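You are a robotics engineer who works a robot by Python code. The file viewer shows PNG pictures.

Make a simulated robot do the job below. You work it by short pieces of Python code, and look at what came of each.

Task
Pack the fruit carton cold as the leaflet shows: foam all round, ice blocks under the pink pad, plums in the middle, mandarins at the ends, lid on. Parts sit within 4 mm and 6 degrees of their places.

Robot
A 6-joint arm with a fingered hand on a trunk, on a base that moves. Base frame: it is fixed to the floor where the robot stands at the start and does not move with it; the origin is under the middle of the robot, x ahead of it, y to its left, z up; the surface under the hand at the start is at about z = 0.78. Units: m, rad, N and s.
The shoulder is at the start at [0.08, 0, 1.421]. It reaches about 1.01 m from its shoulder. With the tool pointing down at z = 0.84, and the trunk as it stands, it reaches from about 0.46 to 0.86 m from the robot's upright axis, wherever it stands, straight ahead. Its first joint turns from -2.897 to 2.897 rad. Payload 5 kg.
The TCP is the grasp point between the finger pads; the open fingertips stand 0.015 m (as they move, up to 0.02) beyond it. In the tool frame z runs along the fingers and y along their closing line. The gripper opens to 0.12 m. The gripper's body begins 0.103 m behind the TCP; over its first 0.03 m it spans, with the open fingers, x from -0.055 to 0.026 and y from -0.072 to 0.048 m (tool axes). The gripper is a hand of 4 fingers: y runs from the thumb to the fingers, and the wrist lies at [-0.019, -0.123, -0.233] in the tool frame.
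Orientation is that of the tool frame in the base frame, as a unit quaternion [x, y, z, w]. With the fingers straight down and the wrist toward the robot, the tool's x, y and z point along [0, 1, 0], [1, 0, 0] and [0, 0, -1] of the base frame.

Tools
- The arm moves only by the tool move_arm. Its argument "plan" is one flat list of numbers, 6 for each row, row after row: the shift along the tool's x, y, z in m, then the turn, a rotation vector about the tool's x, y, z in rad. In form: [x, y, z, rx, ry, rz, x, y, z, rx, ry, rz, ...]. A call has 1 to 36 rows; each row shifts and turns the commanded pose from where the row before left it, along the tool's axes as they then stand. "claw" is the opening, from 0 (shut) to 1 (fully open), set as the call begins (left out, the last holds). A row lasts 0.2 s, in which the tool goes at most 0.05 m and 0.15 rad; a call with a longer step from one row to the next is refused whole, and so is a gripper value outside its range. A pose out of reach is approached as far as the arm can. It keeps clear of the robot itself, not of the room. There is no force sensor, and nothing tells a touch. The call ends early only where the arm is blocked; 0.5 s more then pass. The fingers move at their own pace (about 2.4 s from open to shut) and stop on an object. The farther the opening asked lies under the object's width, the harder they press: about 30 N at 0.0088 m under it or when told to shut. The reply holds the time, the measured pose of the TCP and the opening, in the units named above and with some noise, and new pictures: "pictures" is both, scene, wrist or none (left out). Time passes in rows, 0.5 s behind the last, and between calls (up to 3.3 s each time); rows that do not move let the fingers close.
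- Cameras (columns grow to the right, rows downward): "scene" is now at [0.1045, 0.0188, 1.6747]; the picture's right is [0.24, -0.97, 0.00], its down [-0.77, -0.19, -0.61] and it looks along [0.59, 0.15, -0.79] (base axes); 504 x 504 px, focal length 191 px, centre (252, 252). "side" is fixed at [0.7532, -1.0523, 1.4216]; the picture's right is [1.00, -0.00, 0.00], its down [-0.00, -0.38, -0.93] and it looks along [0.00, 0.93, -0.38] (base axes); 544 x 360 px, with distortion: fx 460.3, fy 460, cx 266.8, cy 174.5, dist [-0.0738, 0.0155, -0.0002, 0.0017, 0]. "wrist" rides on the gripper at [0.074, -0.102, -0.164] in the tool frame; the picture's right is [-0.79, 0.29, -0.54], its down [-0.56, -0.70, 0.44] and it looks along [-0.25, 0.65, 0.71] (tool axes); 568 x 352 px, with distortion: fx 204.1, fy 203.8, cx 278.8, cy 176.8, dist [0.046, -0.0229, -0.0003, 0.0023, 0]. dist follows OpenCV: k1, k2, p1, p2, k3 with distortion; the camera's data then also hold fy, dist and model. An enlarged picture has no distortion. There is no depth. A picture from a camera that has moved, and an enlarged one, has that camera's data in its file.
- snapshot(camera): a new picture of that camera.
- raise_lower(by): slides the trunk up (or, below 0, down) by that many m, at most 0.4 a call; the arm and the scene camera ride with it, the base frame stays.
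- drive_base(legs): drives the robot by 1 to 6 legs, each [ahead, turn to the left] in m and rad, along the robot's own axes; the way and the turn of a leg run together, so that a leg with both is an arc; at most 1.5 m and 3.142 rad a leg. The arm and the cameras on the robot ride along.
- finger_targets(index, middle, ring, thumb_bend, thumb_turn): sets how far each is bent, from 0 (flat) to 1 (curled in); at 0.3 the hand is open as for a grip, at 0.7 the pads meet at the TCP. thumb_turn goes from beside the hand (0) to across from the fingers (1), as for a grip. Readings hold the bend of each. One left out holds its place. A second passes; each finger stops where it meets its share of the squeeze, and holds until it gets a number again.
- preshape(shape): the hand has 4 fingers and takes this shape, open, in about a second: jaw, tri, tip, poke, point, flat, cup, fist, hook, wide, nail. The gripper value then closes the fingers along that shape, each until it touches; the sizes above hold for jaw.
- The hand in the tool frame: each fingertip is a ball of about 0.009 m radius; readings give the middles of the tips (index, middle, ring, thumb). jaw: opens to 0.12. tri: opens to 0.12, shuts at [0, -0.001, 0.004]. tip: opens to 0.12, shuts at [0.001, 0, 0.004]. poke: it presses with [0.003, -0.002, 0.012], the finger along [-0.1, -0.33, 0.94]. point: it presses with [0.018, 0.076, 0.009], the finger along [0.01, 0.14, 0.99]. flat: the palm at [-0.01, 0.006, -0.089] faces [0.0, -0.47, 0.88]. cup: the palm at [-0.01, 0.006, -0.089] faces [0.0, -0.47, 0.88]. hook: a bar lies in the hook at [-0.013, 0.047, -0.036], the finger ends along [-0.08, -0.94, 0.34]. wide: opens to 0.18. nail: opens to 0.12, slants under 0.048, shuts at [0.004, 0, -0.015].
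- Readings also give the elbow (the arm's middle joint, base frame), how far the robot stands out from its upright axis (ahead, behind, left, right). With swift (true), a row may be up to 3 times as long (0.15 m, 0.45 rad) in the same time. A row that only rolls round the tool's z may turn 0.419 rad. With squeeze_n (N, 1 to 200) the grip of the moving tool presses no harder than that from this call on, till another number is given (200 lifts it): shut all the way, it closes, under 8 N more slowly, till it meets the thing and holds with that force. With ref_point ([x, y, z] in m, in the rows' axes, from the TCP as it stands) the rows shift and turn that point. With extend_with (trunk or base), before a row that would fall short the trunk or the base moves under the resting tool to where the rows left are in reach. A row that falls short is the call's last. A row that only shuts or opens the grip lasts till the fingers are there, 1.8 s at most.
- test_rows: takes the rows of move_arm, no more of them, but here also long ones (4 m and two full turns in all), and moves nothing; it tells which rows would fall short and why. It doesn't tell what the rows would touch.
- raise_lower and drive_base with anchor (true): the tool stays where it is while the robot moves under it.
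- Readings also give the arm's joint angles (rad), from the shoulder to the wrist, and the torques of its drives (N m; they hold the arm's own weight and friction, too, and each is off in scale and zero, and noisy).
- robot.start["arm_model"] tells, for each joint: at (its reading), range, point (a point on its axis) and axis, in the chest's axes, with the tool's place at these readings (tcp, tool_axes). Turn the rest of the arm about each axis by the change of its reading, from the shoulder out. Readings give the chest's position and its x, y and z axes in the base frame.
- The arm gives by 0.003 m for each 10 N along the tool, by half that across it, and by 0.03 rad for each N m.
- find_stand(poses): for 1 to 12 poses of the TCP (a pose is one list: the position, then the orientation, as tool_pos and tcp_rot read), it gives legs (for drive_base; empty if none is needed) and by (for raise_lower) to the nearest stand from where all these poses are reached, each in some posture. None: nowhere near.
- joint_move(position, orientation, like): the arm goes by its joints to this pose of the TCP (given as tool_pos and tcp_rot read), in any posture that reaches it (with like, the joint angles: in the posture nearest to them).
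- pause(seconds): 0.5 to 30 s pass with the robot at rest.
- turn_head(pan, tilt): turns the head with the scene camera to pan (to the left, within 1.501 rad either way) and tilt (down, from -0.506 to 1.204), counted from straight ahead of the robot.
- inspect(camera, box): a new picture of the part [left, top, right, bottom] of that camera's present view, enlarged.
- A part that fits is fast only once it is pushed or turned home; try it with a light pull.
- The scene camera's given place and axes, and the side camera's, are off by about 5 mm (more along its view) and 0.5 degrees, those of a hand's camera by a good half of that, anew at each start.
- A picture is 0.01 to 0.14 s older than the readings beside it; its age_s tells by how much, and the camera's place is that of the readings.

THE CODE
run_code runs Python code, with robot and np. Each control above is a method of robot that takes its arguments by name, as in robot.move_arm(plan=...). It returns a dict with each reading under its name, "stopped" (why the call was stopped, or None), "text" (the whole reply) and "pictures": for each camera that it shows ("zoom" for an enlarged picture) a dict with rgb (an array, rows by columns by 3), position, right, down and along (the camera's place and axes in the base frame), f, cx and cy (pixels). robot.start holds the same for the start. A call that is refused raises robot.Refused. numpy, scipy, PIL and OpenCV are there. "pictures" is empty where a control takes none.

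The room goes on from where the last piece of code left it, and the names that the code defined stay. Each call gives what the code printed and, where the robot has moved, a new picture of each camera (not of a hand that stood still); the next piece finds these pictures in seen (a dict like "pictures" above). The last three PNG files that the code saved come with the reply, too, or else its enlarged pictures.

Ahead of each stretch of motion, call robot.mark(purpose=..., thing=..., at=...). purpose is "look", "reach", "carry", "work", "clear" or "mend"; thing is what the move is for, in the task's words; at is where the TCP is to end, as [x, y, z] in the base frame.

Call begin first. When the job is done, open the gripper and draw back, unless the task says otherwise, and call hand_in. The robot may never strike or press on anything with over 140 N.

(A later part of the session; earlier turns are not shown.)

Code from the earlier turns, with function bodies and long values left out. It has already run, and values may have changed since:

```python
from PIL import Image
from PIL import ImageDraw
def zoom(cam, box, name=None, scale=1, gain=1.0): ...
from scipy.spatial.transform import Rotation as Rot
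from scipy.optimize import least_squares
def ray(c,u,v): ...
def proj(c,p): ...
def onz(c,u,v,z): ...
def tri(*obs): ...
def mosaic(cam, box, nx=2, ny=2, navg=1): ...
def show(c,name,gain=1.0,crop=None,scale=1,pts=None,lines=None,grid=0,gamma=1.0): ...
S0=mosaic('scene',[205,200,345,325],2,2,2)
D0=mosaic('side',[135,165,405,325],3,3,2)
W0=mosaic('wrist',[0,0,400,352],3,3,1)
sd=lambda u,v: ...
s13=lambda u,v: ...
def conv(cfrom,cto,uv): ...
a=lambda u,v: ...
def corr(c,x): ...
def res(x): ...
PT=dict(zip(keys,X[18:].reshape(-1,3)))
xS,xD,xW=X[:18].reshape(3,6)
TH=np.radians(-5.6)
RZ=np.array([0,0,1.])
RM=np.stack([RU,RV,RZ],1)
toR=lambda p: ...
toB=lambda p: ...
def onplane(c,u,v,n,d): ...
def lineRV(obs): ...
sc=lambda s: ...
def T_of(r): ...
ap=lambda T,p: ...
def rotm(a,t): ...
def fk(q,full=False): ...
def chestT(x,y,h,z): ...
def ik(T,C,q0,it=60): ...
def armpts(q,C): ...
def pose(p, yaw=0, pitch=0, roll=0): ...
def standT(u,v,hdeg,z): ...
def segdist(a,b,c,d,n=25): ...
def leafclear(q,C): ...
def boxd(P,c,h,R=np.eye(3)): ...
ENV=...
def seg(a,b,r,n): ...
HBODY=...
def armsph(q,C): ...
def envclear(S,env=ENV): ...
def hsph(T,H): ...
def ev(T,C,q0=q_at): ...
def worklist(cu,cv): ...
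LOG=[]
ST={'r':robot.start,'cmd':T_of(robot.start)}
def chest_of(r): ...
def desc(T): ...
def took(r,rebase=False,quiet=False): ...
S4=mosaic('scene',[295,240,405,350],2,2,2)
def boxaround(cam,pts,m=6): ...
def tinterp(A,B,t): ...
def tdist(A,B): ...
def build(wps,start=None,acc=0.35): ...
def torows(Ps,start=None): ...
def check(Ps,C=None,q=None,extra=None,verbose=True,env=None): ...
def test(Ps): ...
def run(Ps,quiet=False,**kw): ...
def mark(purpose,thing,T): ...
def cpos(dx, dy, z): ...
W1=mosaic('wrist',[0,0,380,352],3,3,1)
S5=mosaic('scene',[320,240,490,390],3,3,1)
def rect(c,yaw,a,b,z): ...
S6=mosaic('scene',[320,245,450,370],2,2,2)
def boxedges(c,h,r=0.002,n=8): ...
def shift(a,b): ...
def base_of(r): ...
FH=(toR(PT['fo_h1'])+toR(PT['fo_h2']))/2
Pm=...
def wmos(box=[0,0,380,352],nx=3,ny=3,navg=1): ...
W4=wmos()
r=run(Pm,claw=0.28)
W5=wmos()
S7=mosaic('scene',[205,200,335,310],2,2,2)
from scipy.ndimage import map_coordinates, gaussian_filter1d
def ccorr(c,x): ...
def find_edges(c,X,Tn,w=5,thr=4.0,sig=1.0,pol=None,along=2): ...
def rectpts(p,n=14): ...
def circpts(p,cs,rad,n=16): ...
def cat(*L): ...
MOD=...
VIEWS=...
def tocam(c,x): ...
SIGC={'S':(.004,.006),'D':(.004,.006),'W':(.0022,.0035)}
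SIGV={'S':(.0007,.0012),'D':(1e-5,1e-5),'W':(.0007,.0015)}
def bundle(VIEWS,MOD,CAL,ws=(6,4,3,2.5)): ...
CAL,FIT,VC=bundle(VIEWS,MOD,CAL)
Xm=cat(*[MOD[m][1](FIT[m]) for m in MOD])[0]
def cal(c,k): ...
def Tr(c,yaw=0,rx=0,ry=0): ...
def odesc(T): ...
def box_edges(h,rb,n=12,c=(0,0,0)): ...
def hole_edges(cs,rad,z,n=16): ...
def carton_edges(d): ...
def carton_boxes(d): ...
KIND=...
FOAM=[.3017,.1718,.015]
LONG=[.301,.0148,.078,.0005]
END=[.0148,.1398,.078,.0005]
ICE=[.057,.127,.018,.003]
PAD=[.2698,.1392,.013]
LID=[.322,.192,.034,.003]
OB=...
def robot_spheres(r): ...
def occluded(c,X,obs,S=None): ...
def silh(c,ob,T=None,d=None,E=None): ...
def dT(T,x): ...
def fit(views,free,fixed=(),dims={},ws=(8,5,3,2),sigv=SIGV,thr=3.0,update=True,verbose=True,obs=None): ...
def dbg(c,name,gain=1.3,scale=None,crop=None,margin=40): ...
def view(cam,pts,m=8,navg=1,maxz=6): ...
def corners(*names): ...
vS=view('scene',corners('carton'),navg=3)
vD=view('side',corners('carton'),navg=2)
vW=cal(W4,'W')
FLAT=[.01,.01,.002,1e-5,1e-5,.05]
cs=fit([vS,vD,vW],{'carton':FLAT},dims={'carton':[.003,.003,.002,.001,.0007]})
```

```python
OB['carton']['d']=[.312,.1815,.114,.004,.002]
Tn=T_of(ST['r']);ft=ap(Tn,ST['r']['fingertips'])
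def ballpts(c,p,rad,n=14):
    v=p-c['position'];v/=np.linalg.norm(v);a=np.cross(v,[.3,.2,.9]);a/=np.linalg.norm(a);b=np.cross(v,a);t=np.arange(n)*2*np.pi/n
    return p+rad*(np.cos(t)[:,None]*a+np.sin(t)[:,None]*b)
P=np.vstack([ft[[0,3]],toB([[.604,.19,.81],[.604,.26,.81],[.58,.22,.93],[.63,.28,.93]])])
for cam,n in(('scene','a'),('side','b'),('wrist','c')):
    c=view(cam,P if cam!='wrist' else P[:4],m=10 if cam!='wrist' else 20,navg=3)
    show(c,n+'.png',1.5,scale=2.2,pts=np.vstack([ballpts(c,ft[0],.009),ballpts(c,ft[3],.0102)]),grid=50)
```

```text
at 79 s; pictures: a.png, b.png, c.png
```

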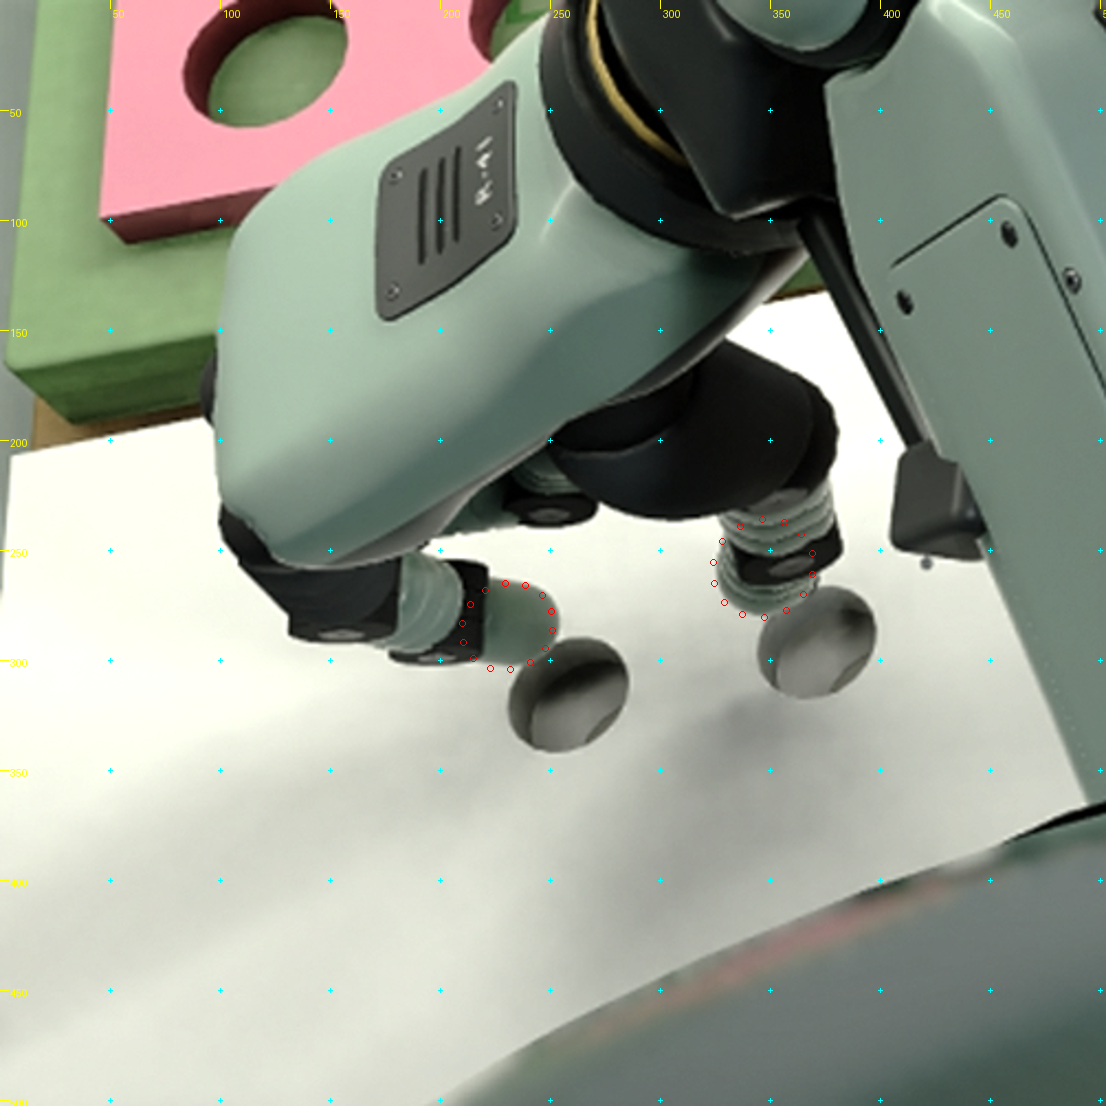

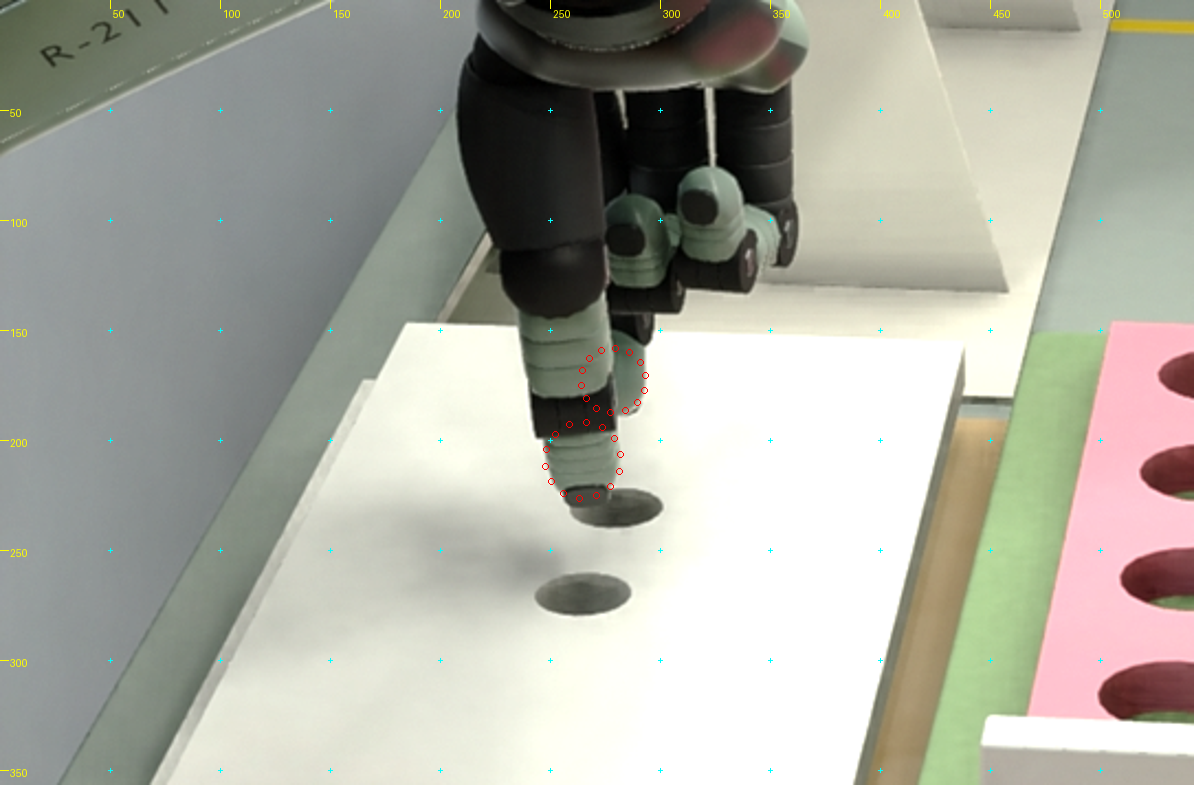

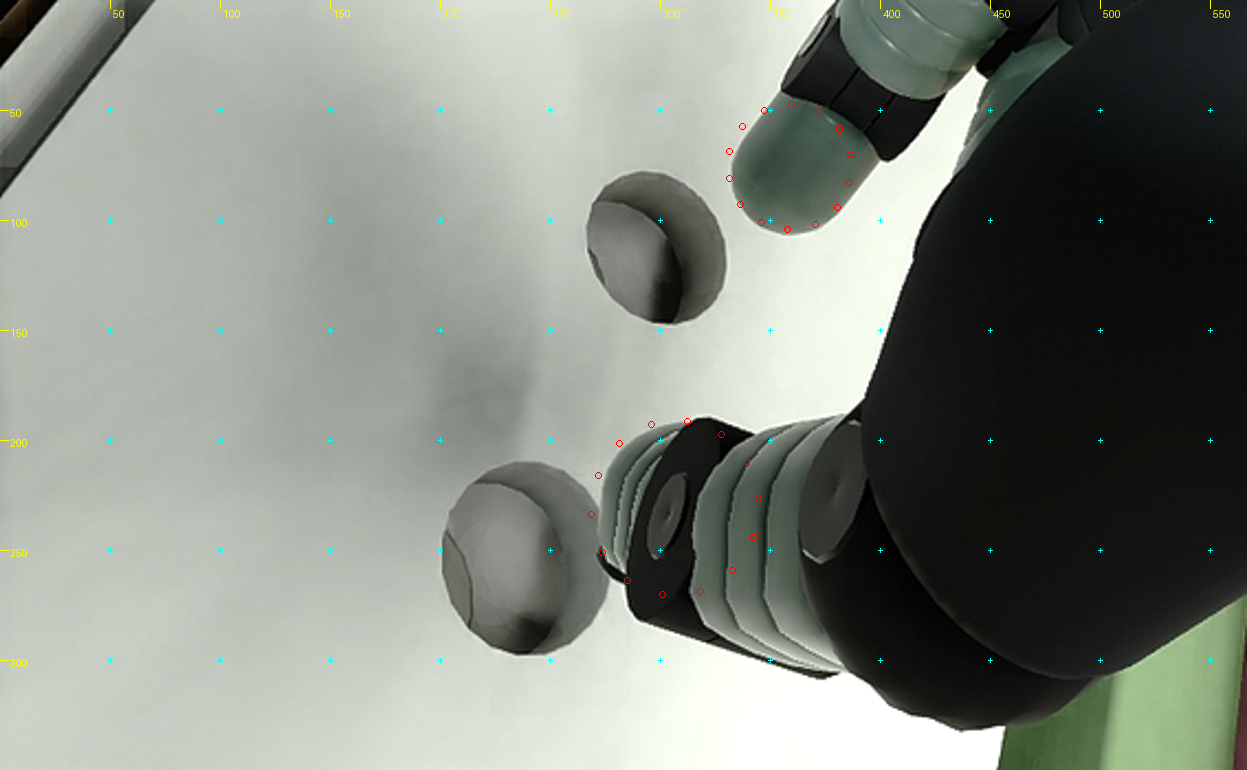

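```python
Tg=pose([.6038,.2236,.8205],90.9)
r=run(build([(pose([.6038,.2236,.835],90.9),.005,.02),(Tg,0,.008)]));print(r['fingertips'])
r=run([Tg],claw=0.0,squeeze_n=12);print(r['fingertips'],r['bend'])
ft=ap(T_of(r),r['fingertips']);print(toR(ft))
c=view('wrist',ft[[0,3]],m=30,navg=2);show(c,'c.png',1.5,scale=2,pts=np.vstack([ballpts(c,ft[0],.009),ballpts(c,ft[3],.0102)]))
c=view('scene',ft[[0,3]],m=18,navg=2);show(c,'a.png',1.3,scale=2)
```

```text
t=80.2 stop=None uvz=[0.604  0.2247 0.8216] yaw=90.79 pitch=0.00 roll=0.00 err=[0.2 1.1 1.1] w=0.0335 q=[-0.288, 0.08, 0.0, 1.772, 0.62, -1.644, -1.194] trunk=1.3995
[[0.0007, 0.0261, 0.0047], [-0.0113, -0.004, -0.0543], [-0.0325, -0.008, -0.0659], [-0.0001, -0.0274, 0.0042]]
t=80.9 stop=None uvz=[0.6042 0.224  0.8232] yaw=90.79 pitch=0.11 roll=-0.12 err=[0.4 0.4 2.7] w=0.0215 q=[-0.288, 0.08, 0.0, 1.775, 0.618, -1.646, -1.192] trunk=1.3995
[[0.0014, 0.0224, 0.0043], [-0.0113, -0.004, -0.0543], [-0.0325, -0.008, -0.0659], [0.0006, -0.0227, 0.0036]] [0.6, 0.93, 0.95, 0.63, 1.0]
[[0.6025 0.2464 0.8189]
 [0.6155 0.2203 0.8775]
 [0.6367 0.2166 0.8892]
 [0.6039 0.2013 0.8196]]
at 81 s; pictures: scene, wrist, side, c.png, a.png
```

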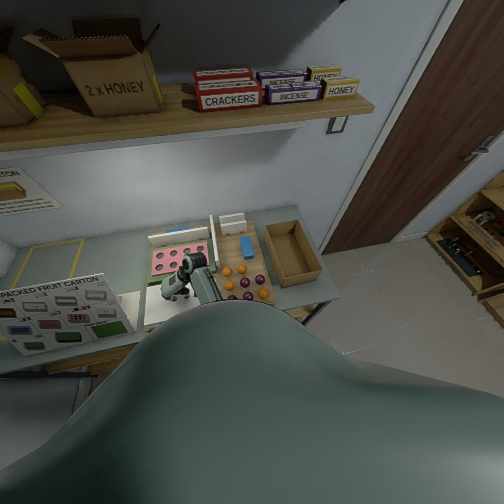

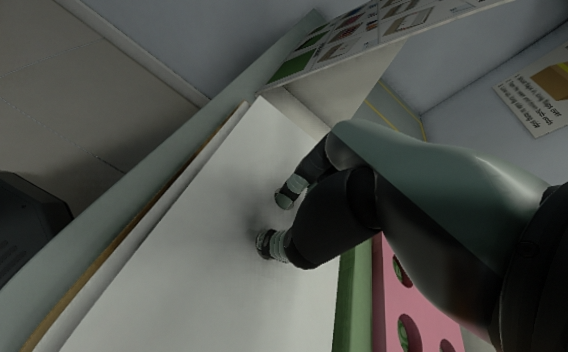

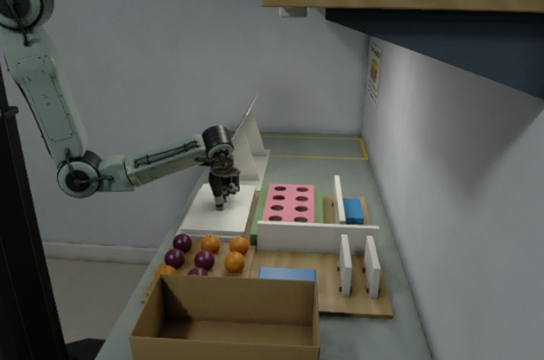

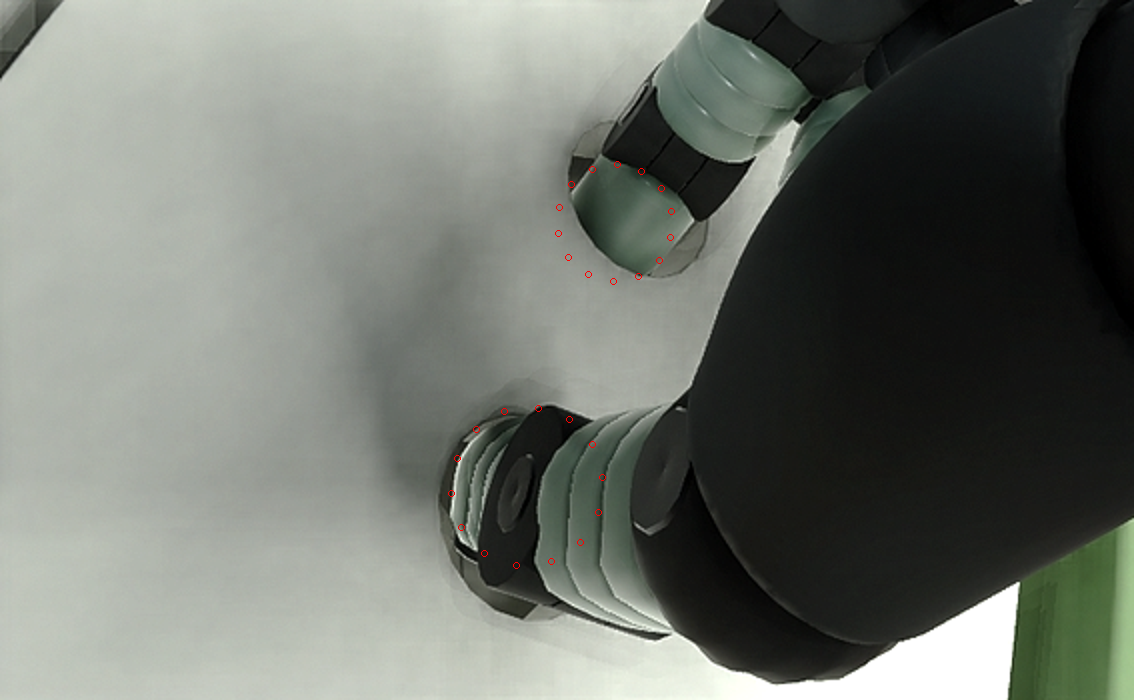

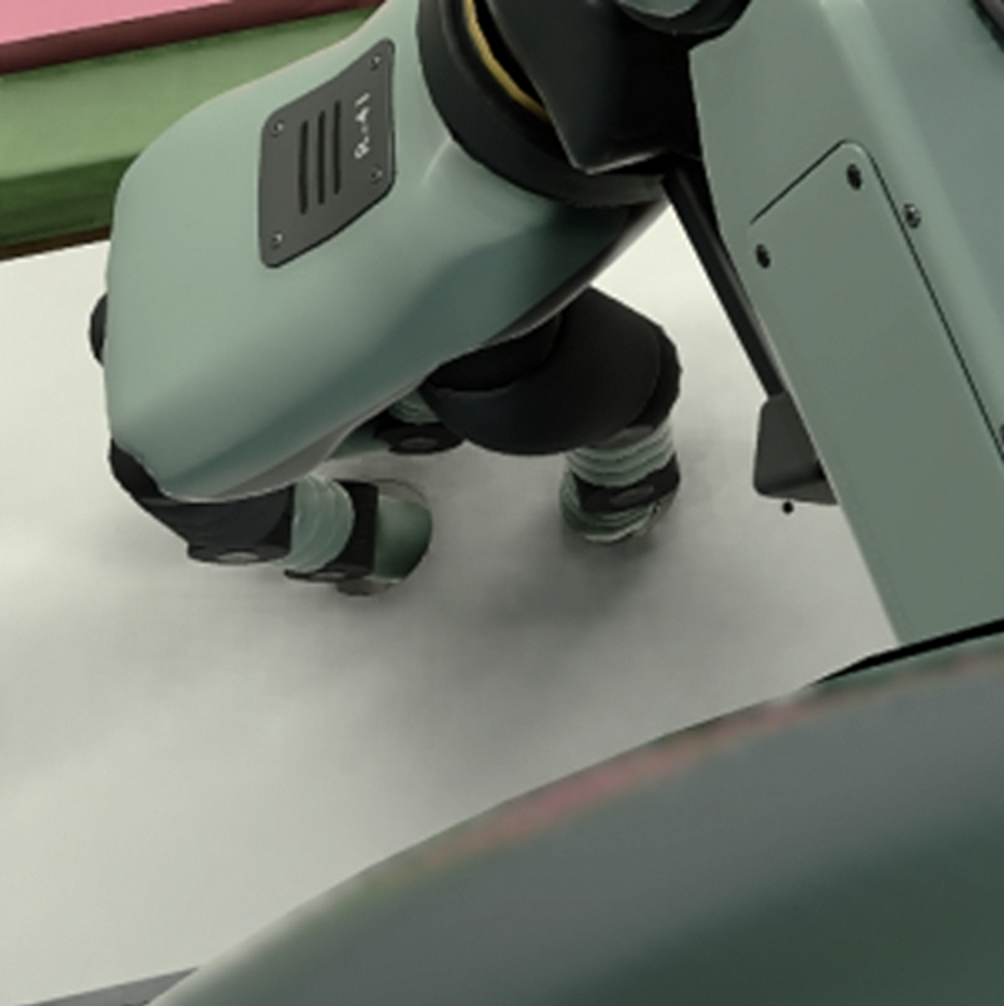

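```python
FREE=[.006,.006,.006,.05,.05,.03]
def views(names,cams=('scene','side','wrist'),navg=1): return [view(c,corners(*names),navg=navg) for c in cams]
vs=views(['foam1']);cs=fit(vs,{'foam1':[.003,.003,.002,.01,.01,.02]},fixed=['pad'])
Tn=T_of(ST['r']);G0=np.linalg.inv(Tn)@OB['foam1']['T'];print(G0[:3,3])
mark('carry','foam floor plate',pose([.7243,-.3219,.80],1.5))
r=run(build([(pose([.6038,.2236,.852],90.9),0,.012)]));print(r['fingertips'])
OB['foam1']['T']=T_of(r)@G0
vs=views(['foam1']);cs=fit(vs,{'foam1':FREE},fixed=['pad'])
G1=np.linalg.inv(T_of(r))@OB['foam1']['T'];print(G1[:3,3])
for c,n in zip(cs,'abc'):dbg(c,n+'.png',1.2)
```

```text
views: [('S', 90, 155, 0.12), ('D', 116, 216, 0.16), ('W', 35, 117, 0.1)]
   foam1 c=[0.6044 0.2239 0.8138] yaw=90.84 rx=-0.01 ry=-0.01 sd [0.1 0.3 0.2] [0.04 0.09 0.04] 
[-0.0001 -0.0001  0.0094]
t=82.2 stop=None uvz=[0.6054 0.2257 0.8524] yaw=90.79 pitch=-0.12 roll=-0.11 err=[1.6 2.1 0.4] w=0.0234 q=[-0.286, 0.098, 0.0, 1.843, 0.627, -1.712, -1.145] trunk=1.3994
[[0.0012, 0.0214, 0.0045], [-0.0111, -0.0041, -0.0684], [-0.0326, -0.006, -0.0772], [0.0007, -0.0215, 0.0032]]
  views: [('S', 63, 138, 0.09), ('D', 116, 217, 0.12), ('W', 40, 137, 0.12)]
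   foam1 c=[0.6055 0.2241 0.8443] yaw=91.53 rx=-0.03 ry=0.43 sd [0.1 0.2 0.2] [0.04 0.08 0.04] 
[-0.0001 -0.0015  0.0081]
at 82 s; pictures: scene, wrist, side, a.png, b.png, c.png
```

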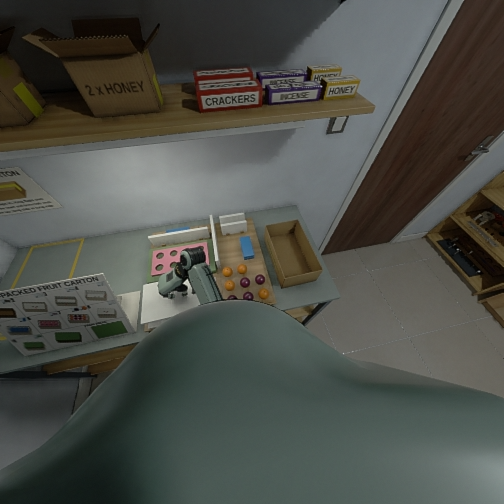

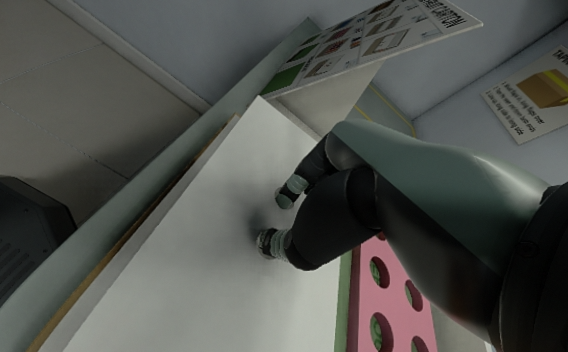

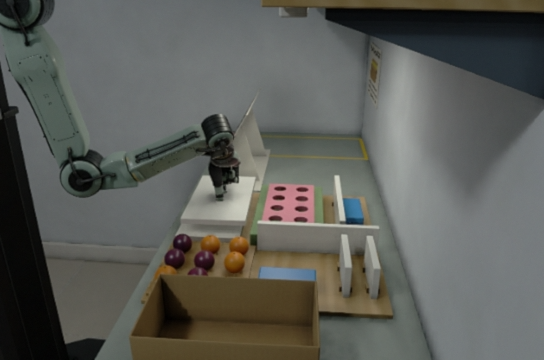

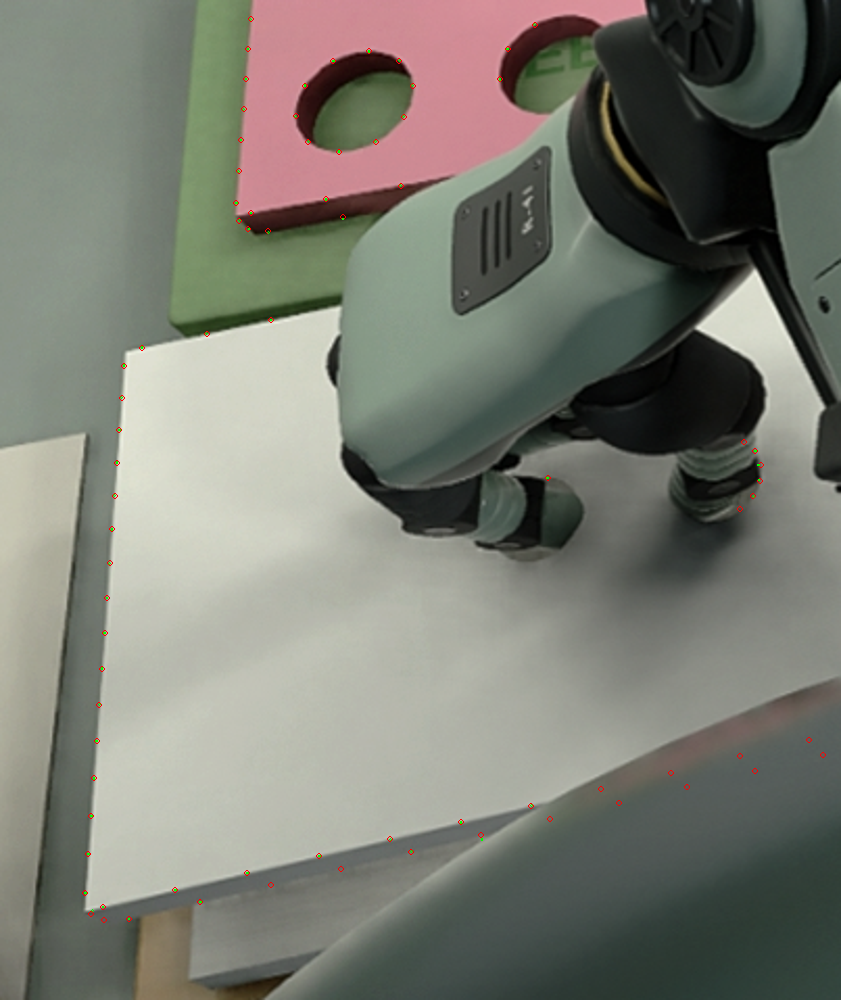

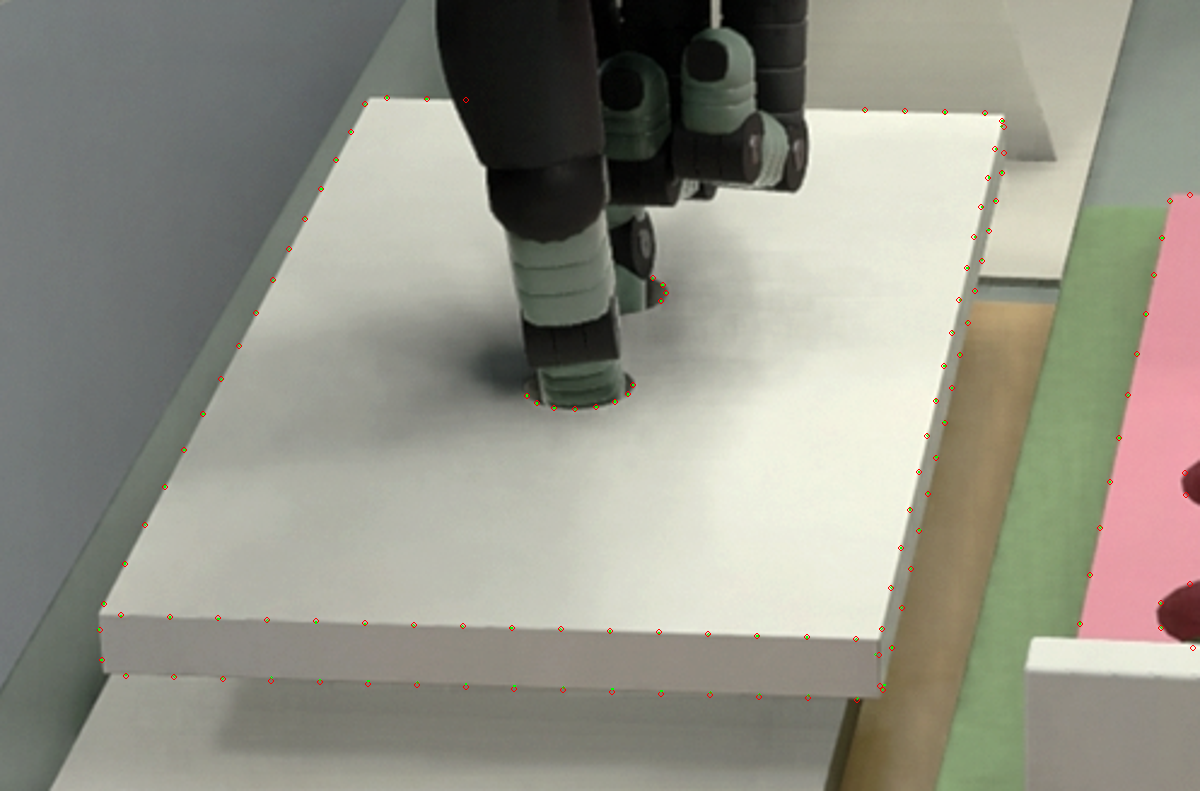

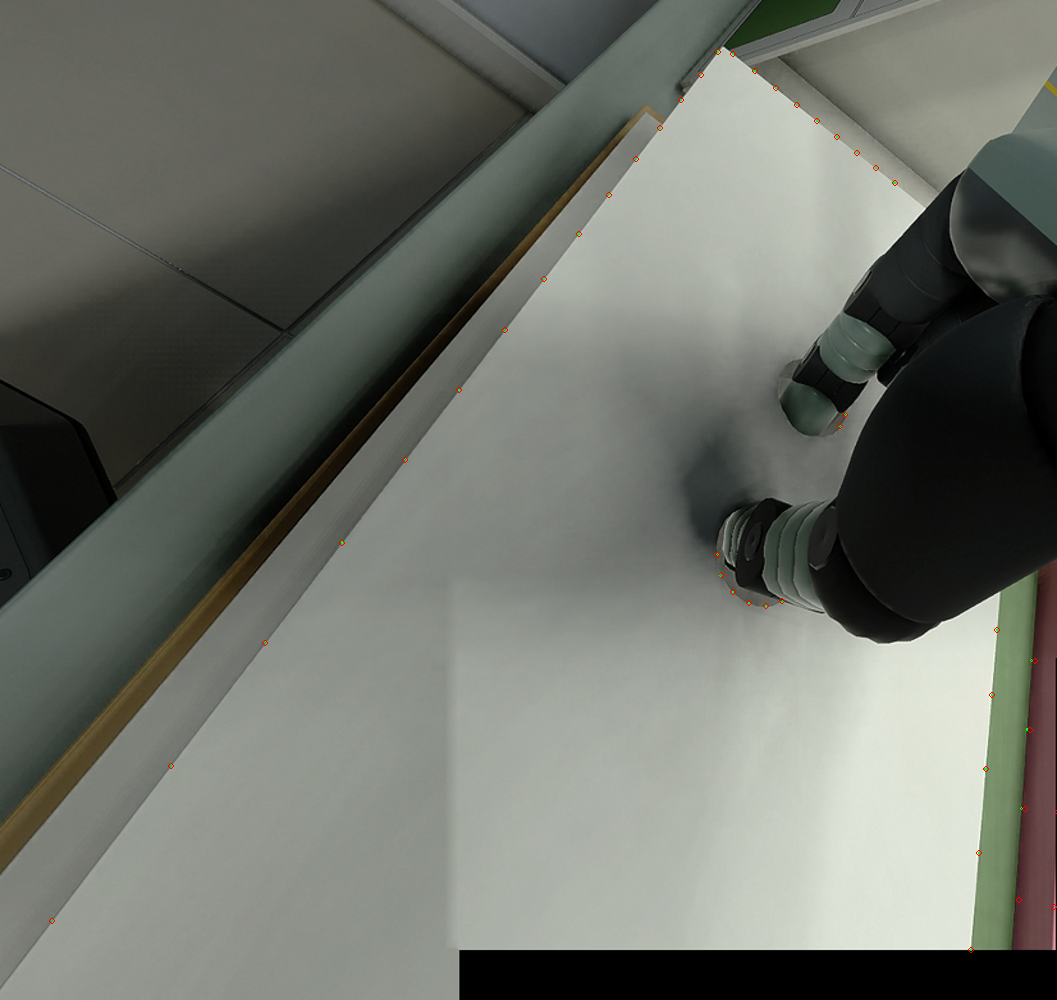

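```python
def incarton(x,y,z,yaw=0,rx=0,ry=0):
    M=np.eye(4);M[:3,:3]=rotm(RZ,np.radians(yaw))@rotm(np.array([1.,0,0]),np.radians(rx))@rotm(np.array([0,1.,0]),np.radians(ry));M[:3,3]=[x,y,z];return OB['carton']['T']@M
def rel(n):
    M=np.linalg.inv(OB['carton']['T'])@(OB[n]['T'] if isinstance(n,str) else n);a=Rot.from_matrix(M[:3,:3]).as_euler('ZXY',degrees=True)
    return f"xyz(mm)={(M[:3,3]*1000).round(1)} yaw={a[0]:.2f} rx={a[1]:.2f} ry={a[2]:.2f}"
def grab(n): ST['held']=n;ST['G']=np.linalg.inv(ST['cmd'])@OB[n]['T']
def tcp_for(T): return T@np.linalg.inv(ST['G'])
def follow(): OB[ST['held']]['T']=ST['cmd']@ST['G']
def heldsph():
    o=OB[ST['held']];return np.vstack([hsph(ST['G'],boxedges(c,h)) for c,h in KIND[o['k']][1](o['d'])])
def up(T,dz): M=T.copy();M[2,3]+=dz;return M
CFLAT=[.003,.003,.0004,1e-5,1e-5,.02]
def measure(names,fixed=(),cams=('scene','side','wrist'),sig=FREE,csig=CFLAT,pics=False,navg=1,**kw):
    vs=views(list(names)+['carton'],cams,navg)
    cs=fit(vs,{**{n:sig for n in names},'carton':csig},fixed=fixed,**kw)
    for n in names:print('   rel',n,rel(n))
    if pics:
        for c,n in zip(cs,'abc'):dbg(c,n+'.png',1.3)
    return cs
grab('foam1')
ENV['parts']=([.77,.1,.82],[.27,.293,.025],np.eye(3));ENV['L2']=([.8826,.0415,.83],[.151,.008,.04],np.eye(3));ENV['carton']=([.7243,-.322,.8365],[.156,.091,.057],rotm(RZ,np.radians(1.5)))
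Th=tcp_for(incarton(-.003,0,.114+.004+.0075+.008,ry=3));print(desc(Th))
Pm=build([(pose([.606,.215,.93],88),.06,.03),(pose([.66,-.08,.95],40),.15,.042),(up(Th,.025),.02,.04),(Th,0,.015)])
check(Pm,extra=heldsph());test(Pm)
r=run(Pm);follow()
cs=measure(['foam1'],pics=True);grab('foam1')
```

```text
uvz=[ 0.7211 -0.3202  0.9203] yaw=0.83 pitch=2.57 roll=0.00
rows=18 ikerr=0.0000 elbow=[1.68,2.14] wrist=-1.90 j7=[-1.12,-0.63] sh=0.09 {'leaflet': 0.044, 'table': 0.064, 'parts': -0.001, 'L2': 0.041, 'carton': 0.002}
test: every row is in reach
fingertips at the last pose, as now bent (base frame): [[0.707, -0.389, 0.916], [0.684, -0.399, 0.99], [0.681, -0.421, 0.999], [0.665, -0.387, 0.919]]
t=86.3 stop=None uvz=[ 0.7214 -0.3217  0.9221] yaw=0.82 pitch=2.44 roll=0.06 err=[ 0.4 -1.5  1.8] w=0.0234 q=[0.71, 0.374, 0.0, 1.686, 0.389, -1.587, -0.635] trunk=1.3994
  views: [('S', 118, 122, 0.24), ('D', 136, 171, 0.18), ('W', 45, 70, 0.06)]
   foam1 c=[ 0.7212 -0.3212  0.9143] yaw=1.69 rx=0.10 ry=3.05 sd [0.1 0.2 0.2] [0.07 0.06 0.05] 
   carton c=[ 0.7243 -0.3218  0.779 ] yaw=1.37 rx=0.00 ry=-0.00 sd [0.1 0.2 0.2] [0.   0.   0.06] 
   rel foam1 xyz(mm)=[ -3.1   0.7 135.3] yaw=0.32 rx=0.10 ry=3.05
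at 86 s; pictures: scene, wrist, side, a.png, b.png, c.png
```

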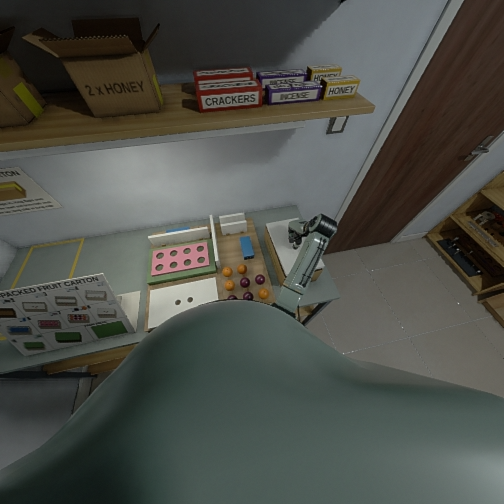

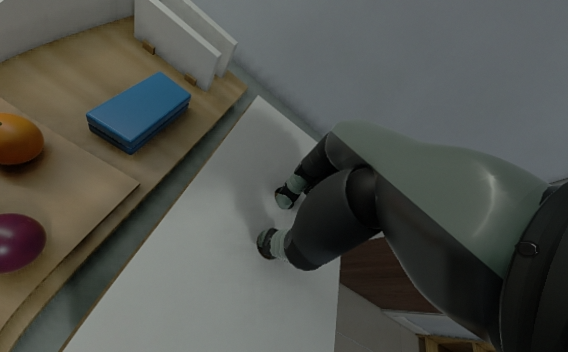

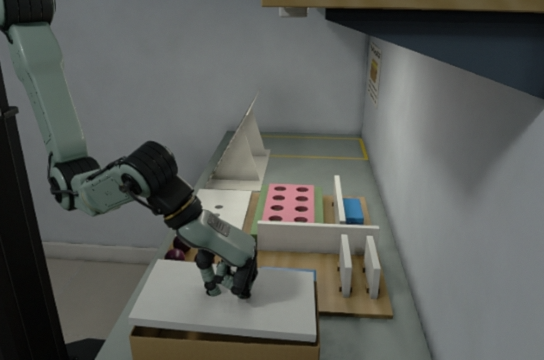

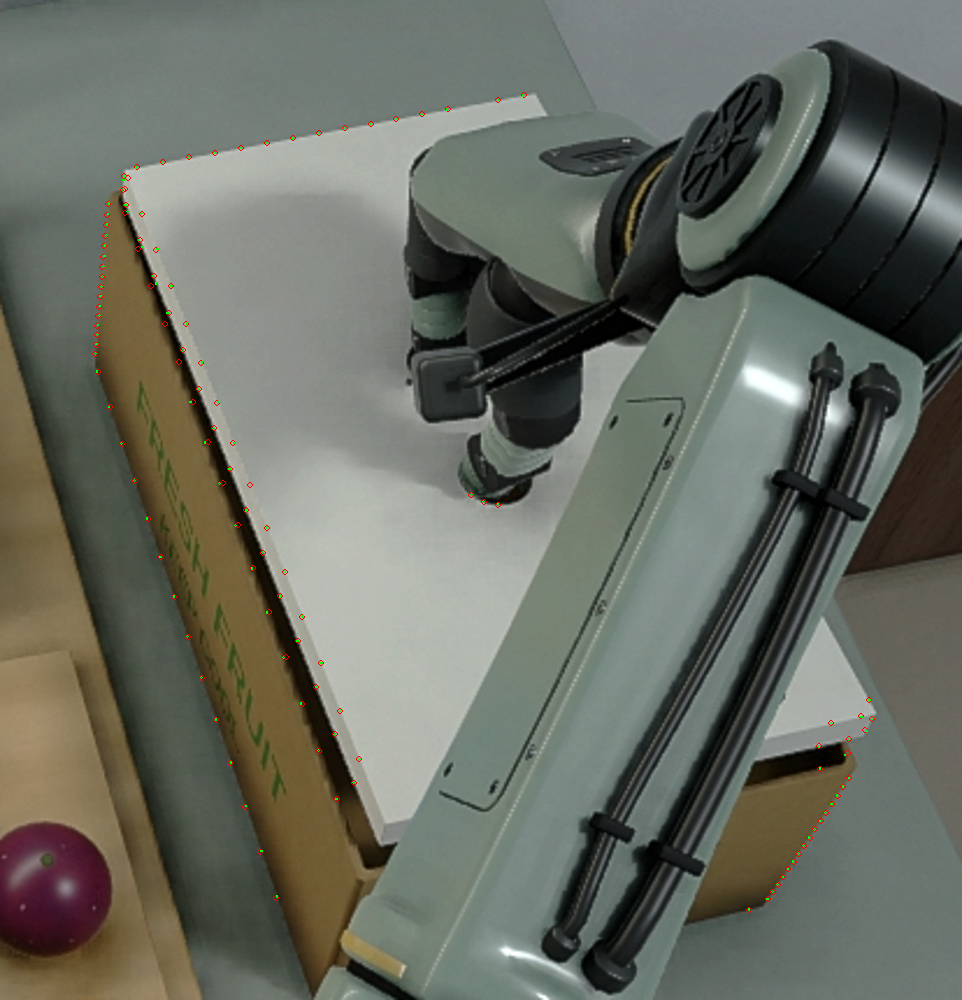

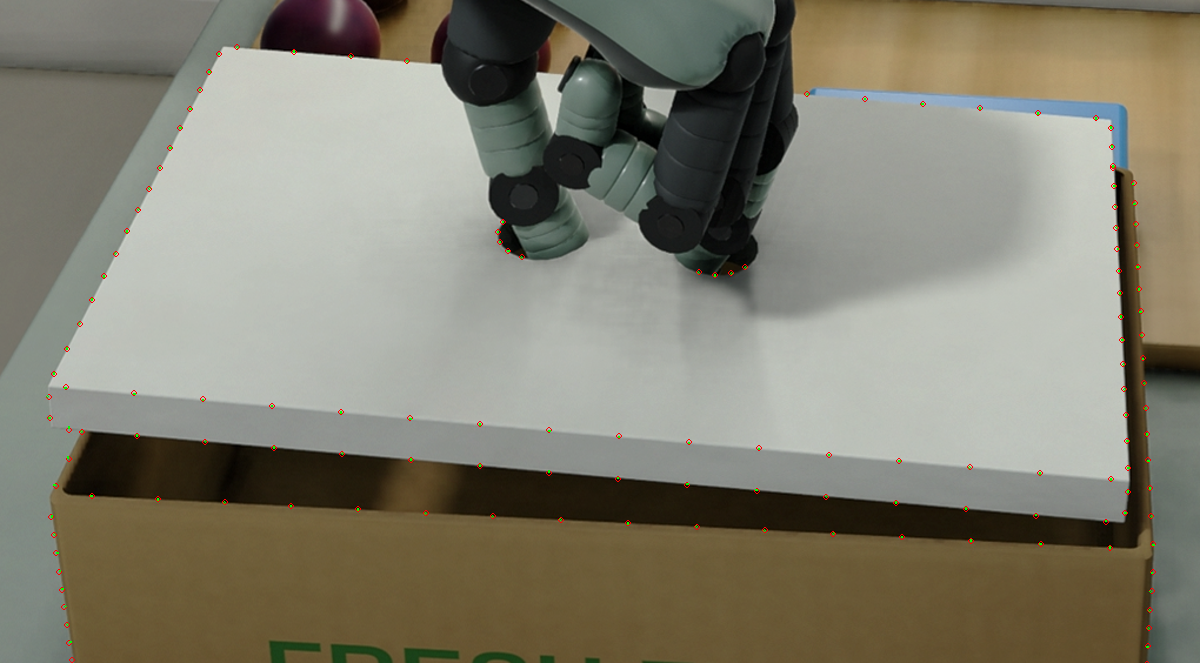

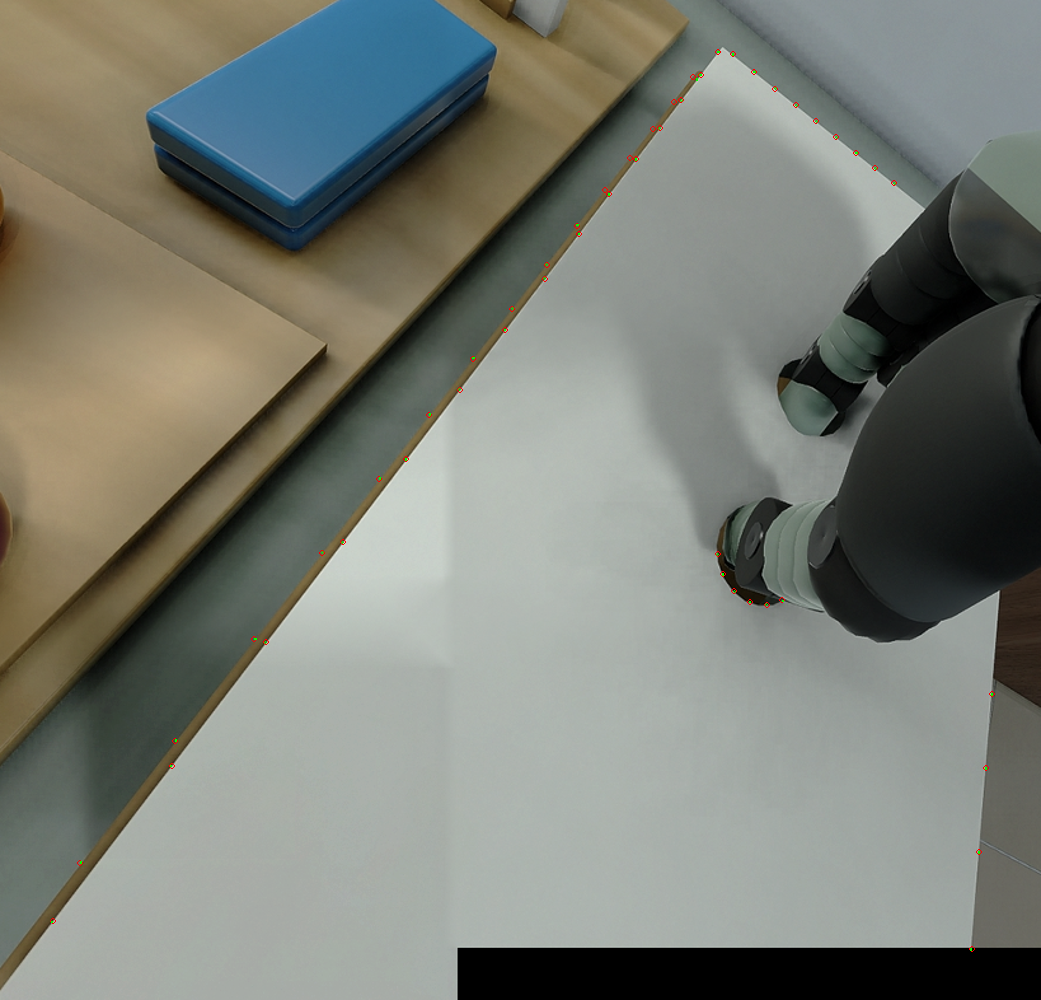

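```python
r=run(build([(tcp_for(incarton(-.002,0,.1315,ry=3)),.002,.005),(tcp_for(incarton(-.0015,0,.1255,ry=3)),0,.005)]));follow()
cs=measure(['foam1'],sig=[.002,.002,.002,.02,.02,.01]);grab('foam1');dbg(cs[1],'b.png')
```

```text
t=87.3 stop=None uvz=[ 0.7218 -0.3198  0.9113] yaw=0.25 pitch=2.43 roll=-0.11 err=[-0.9  1.   0.7] w=0.0234 q=[0.709, 0.363, 0.0, 1.669, 0.384, -1.559, -0.637] trunk=1.3994
  views: [('S', 130, 138, 0.21), ('D', 131, 170, 0.25), ('W', 42, 72, 0.05)]
   foam1 c=[ 0.7216 -0.3208  0.9034] yaw=1.21 rx=0.10 ry=3.13 sd [0.1 0.2 0.2] [0.07 0.06 0.05] 
   carton c=[ 0.7244 -0.3218  0.7792] yaw=1.32 rx=0.00 ry=-0.00 sd [0.1 0.2 0.2] [0.   0.   0.06] 
   rel foam1 xyz(mm)=[ -2.8   1.1 124.2] yaw=-0.11 rx=0.10 ry=3.13
at 87 s; pictures: scene, wrist, side, b.png
```

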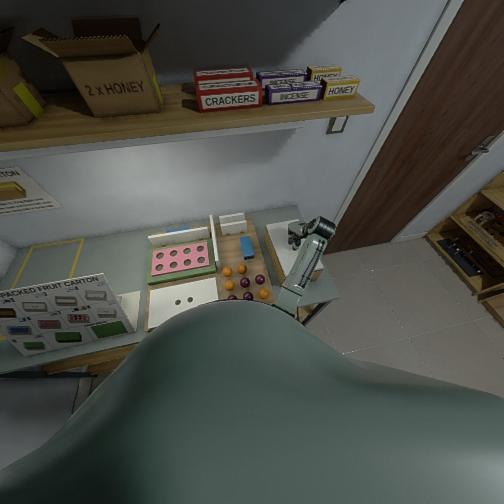

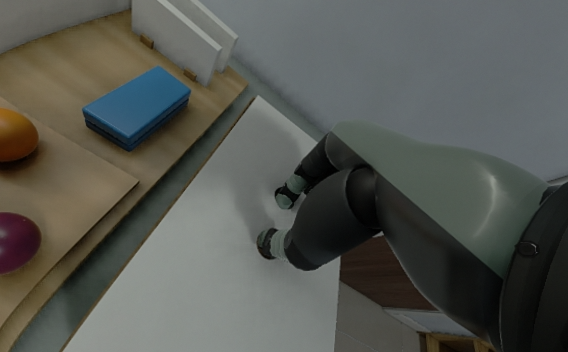

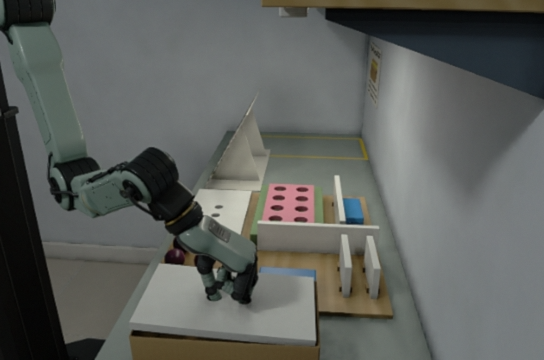

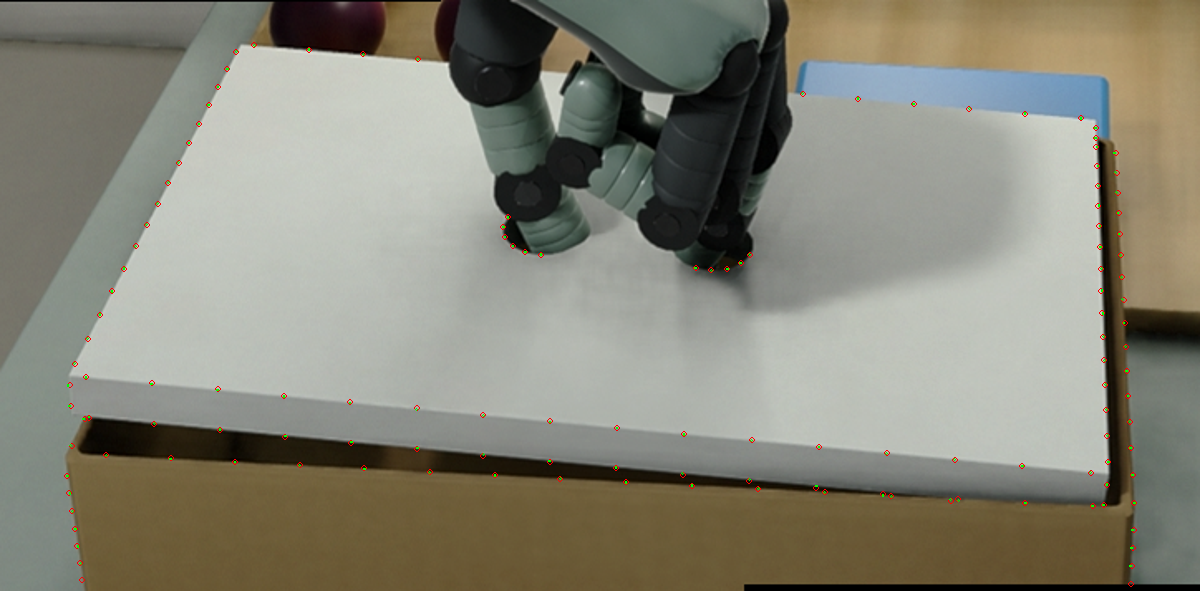

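```python
r=run(build([(tcp_for(incarton(.0006,0,.119,ry=3)),.002,.004),(tcp_for(incarton(.0006,0,.108,ry=1.5)),0,.005)]));follow()
cs=measure(['foam1'],sig=[.002,.002,.002,.02,.02,.01]);grab('foam1');dbg(cs[1],'b.png')
```

```text
t=88.4 stop=None uvz=[ 0.7252 -0.3207  0.895 ] yaw=0.41 pitch=0.96 roll=-0.37 err=[-0.7  1.1  0.6] w=0.0232 q=[0.714, 0.342, 0.0, 1.641, 0.401, -1.489, -0.663] trunk=1.3994
  views: [('S', 114, 126, 0.22), ('D', 116, 174, 0.1), ('W', 57, 104, 0.1)]
   foam1 c=[ 0.7256 -0.3222  0.8873] yaw=1.31 rx=-0.09 ry=1.36 sd [0.1 0.2 0.2] [0.07 0.06 0.05] 
   carton c=[ 0.7257 -0.3217  0.779 ] yaw=1.37 rx=0.00 ry=-0.00 sd [0.1 0.2 0.2] [0.   0.   0.05] 
   rel foam1 xyz(mm)=[ -0.2  -0.5 108.3] yaw=-0.06 rx=-0.09 ry=1.36
at 88 s; pictures: scene, wrist, side, b.png
```

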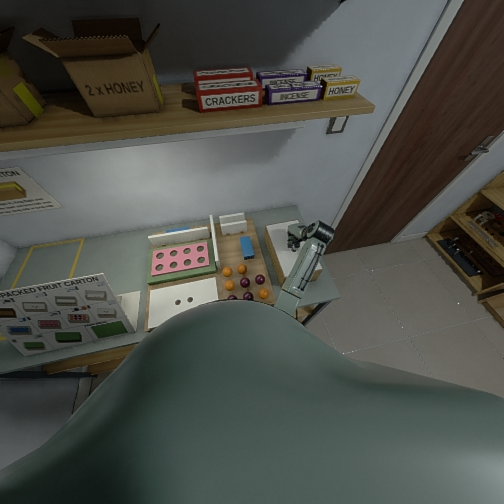

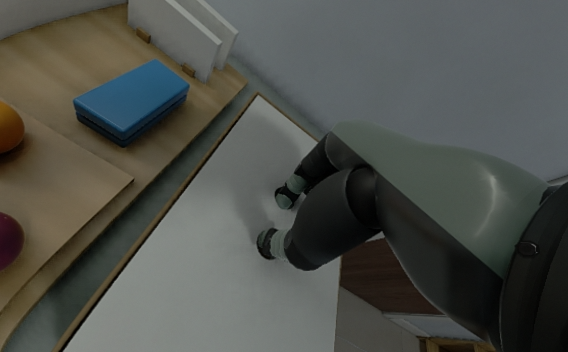

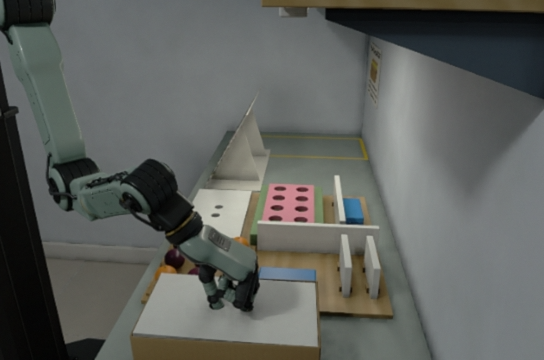

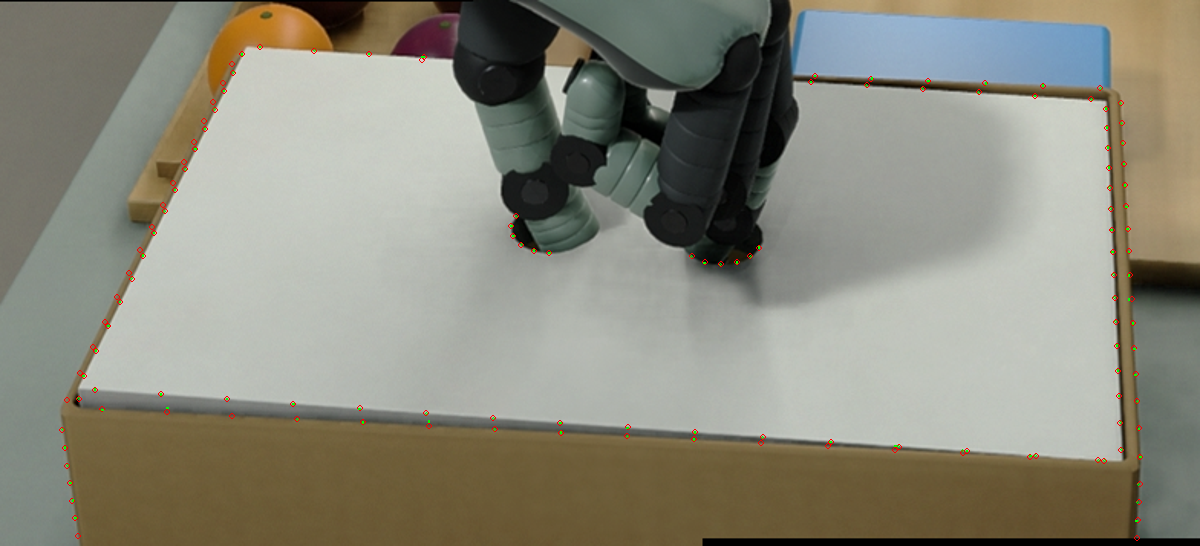

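```python
Pm=build([(tcp_for(incarton(0,0,.09)),.01,.012),(tcp_for(incarton(0,0,.022)),.005,.016),(tcp_for(incarton(0,0,.0115)),0,.005)]);check(Pm)
r=run(Pm);follow();print(r['fingertips'])
cs=measure(['foam1'],sig=[.002,.002,.002,.02,.02,.01],pics=True)
```

```text
rows=8 ikerr=0.0000 elbow=[1.41,1.62] wrist=-1.46 j7=[-0.79,-0.68] sh=0.29 {'carton': -0.022}
t=90.1 stop=None uvz=[ 0.7266 -0.3189  0.7988] yaw=0.41 pitch=-0.66 roll=-0.13 err=[0.8 2.4 1.1] w=0.0232 q=[0.719, 0.291, 0.0, 1.422, 0.45, -1.229, -0.785] trunk=1.3995
[[0.0011, 0.0196, 0.0048], [-0.0105, -0.0032, -0.0693], [-0.0344, -0.0055, -0.0767], [0.0007, -0.0215, 0.0032]]
  views: [('S', 111, 116, 0.23), ('D', 82, 126, 0.15), ('W', 64, 107, 0.08)]
   foam1 c=[ 0.7263 -0.3206  0.7914] yaw=1.34 rx=0.35 ry=-0.06 sd [0.2 0.3 0.3] [0.15 0.09 0.08] 
   carton c=[ 0.7264 -0.321   0.7791] yaw=1.38 rx=0.00 ry=-0.00 sd [0.1 0.3 0.2] [0.   0.   0.05] 
   rel foam1 xyz(mm)=[-0.   0.4 12.3] yaw=-0.03 rx=0.35 ry=-0.06
at 90 s; pictures: scene, wrist, side, a.png, b.png, c.png
```

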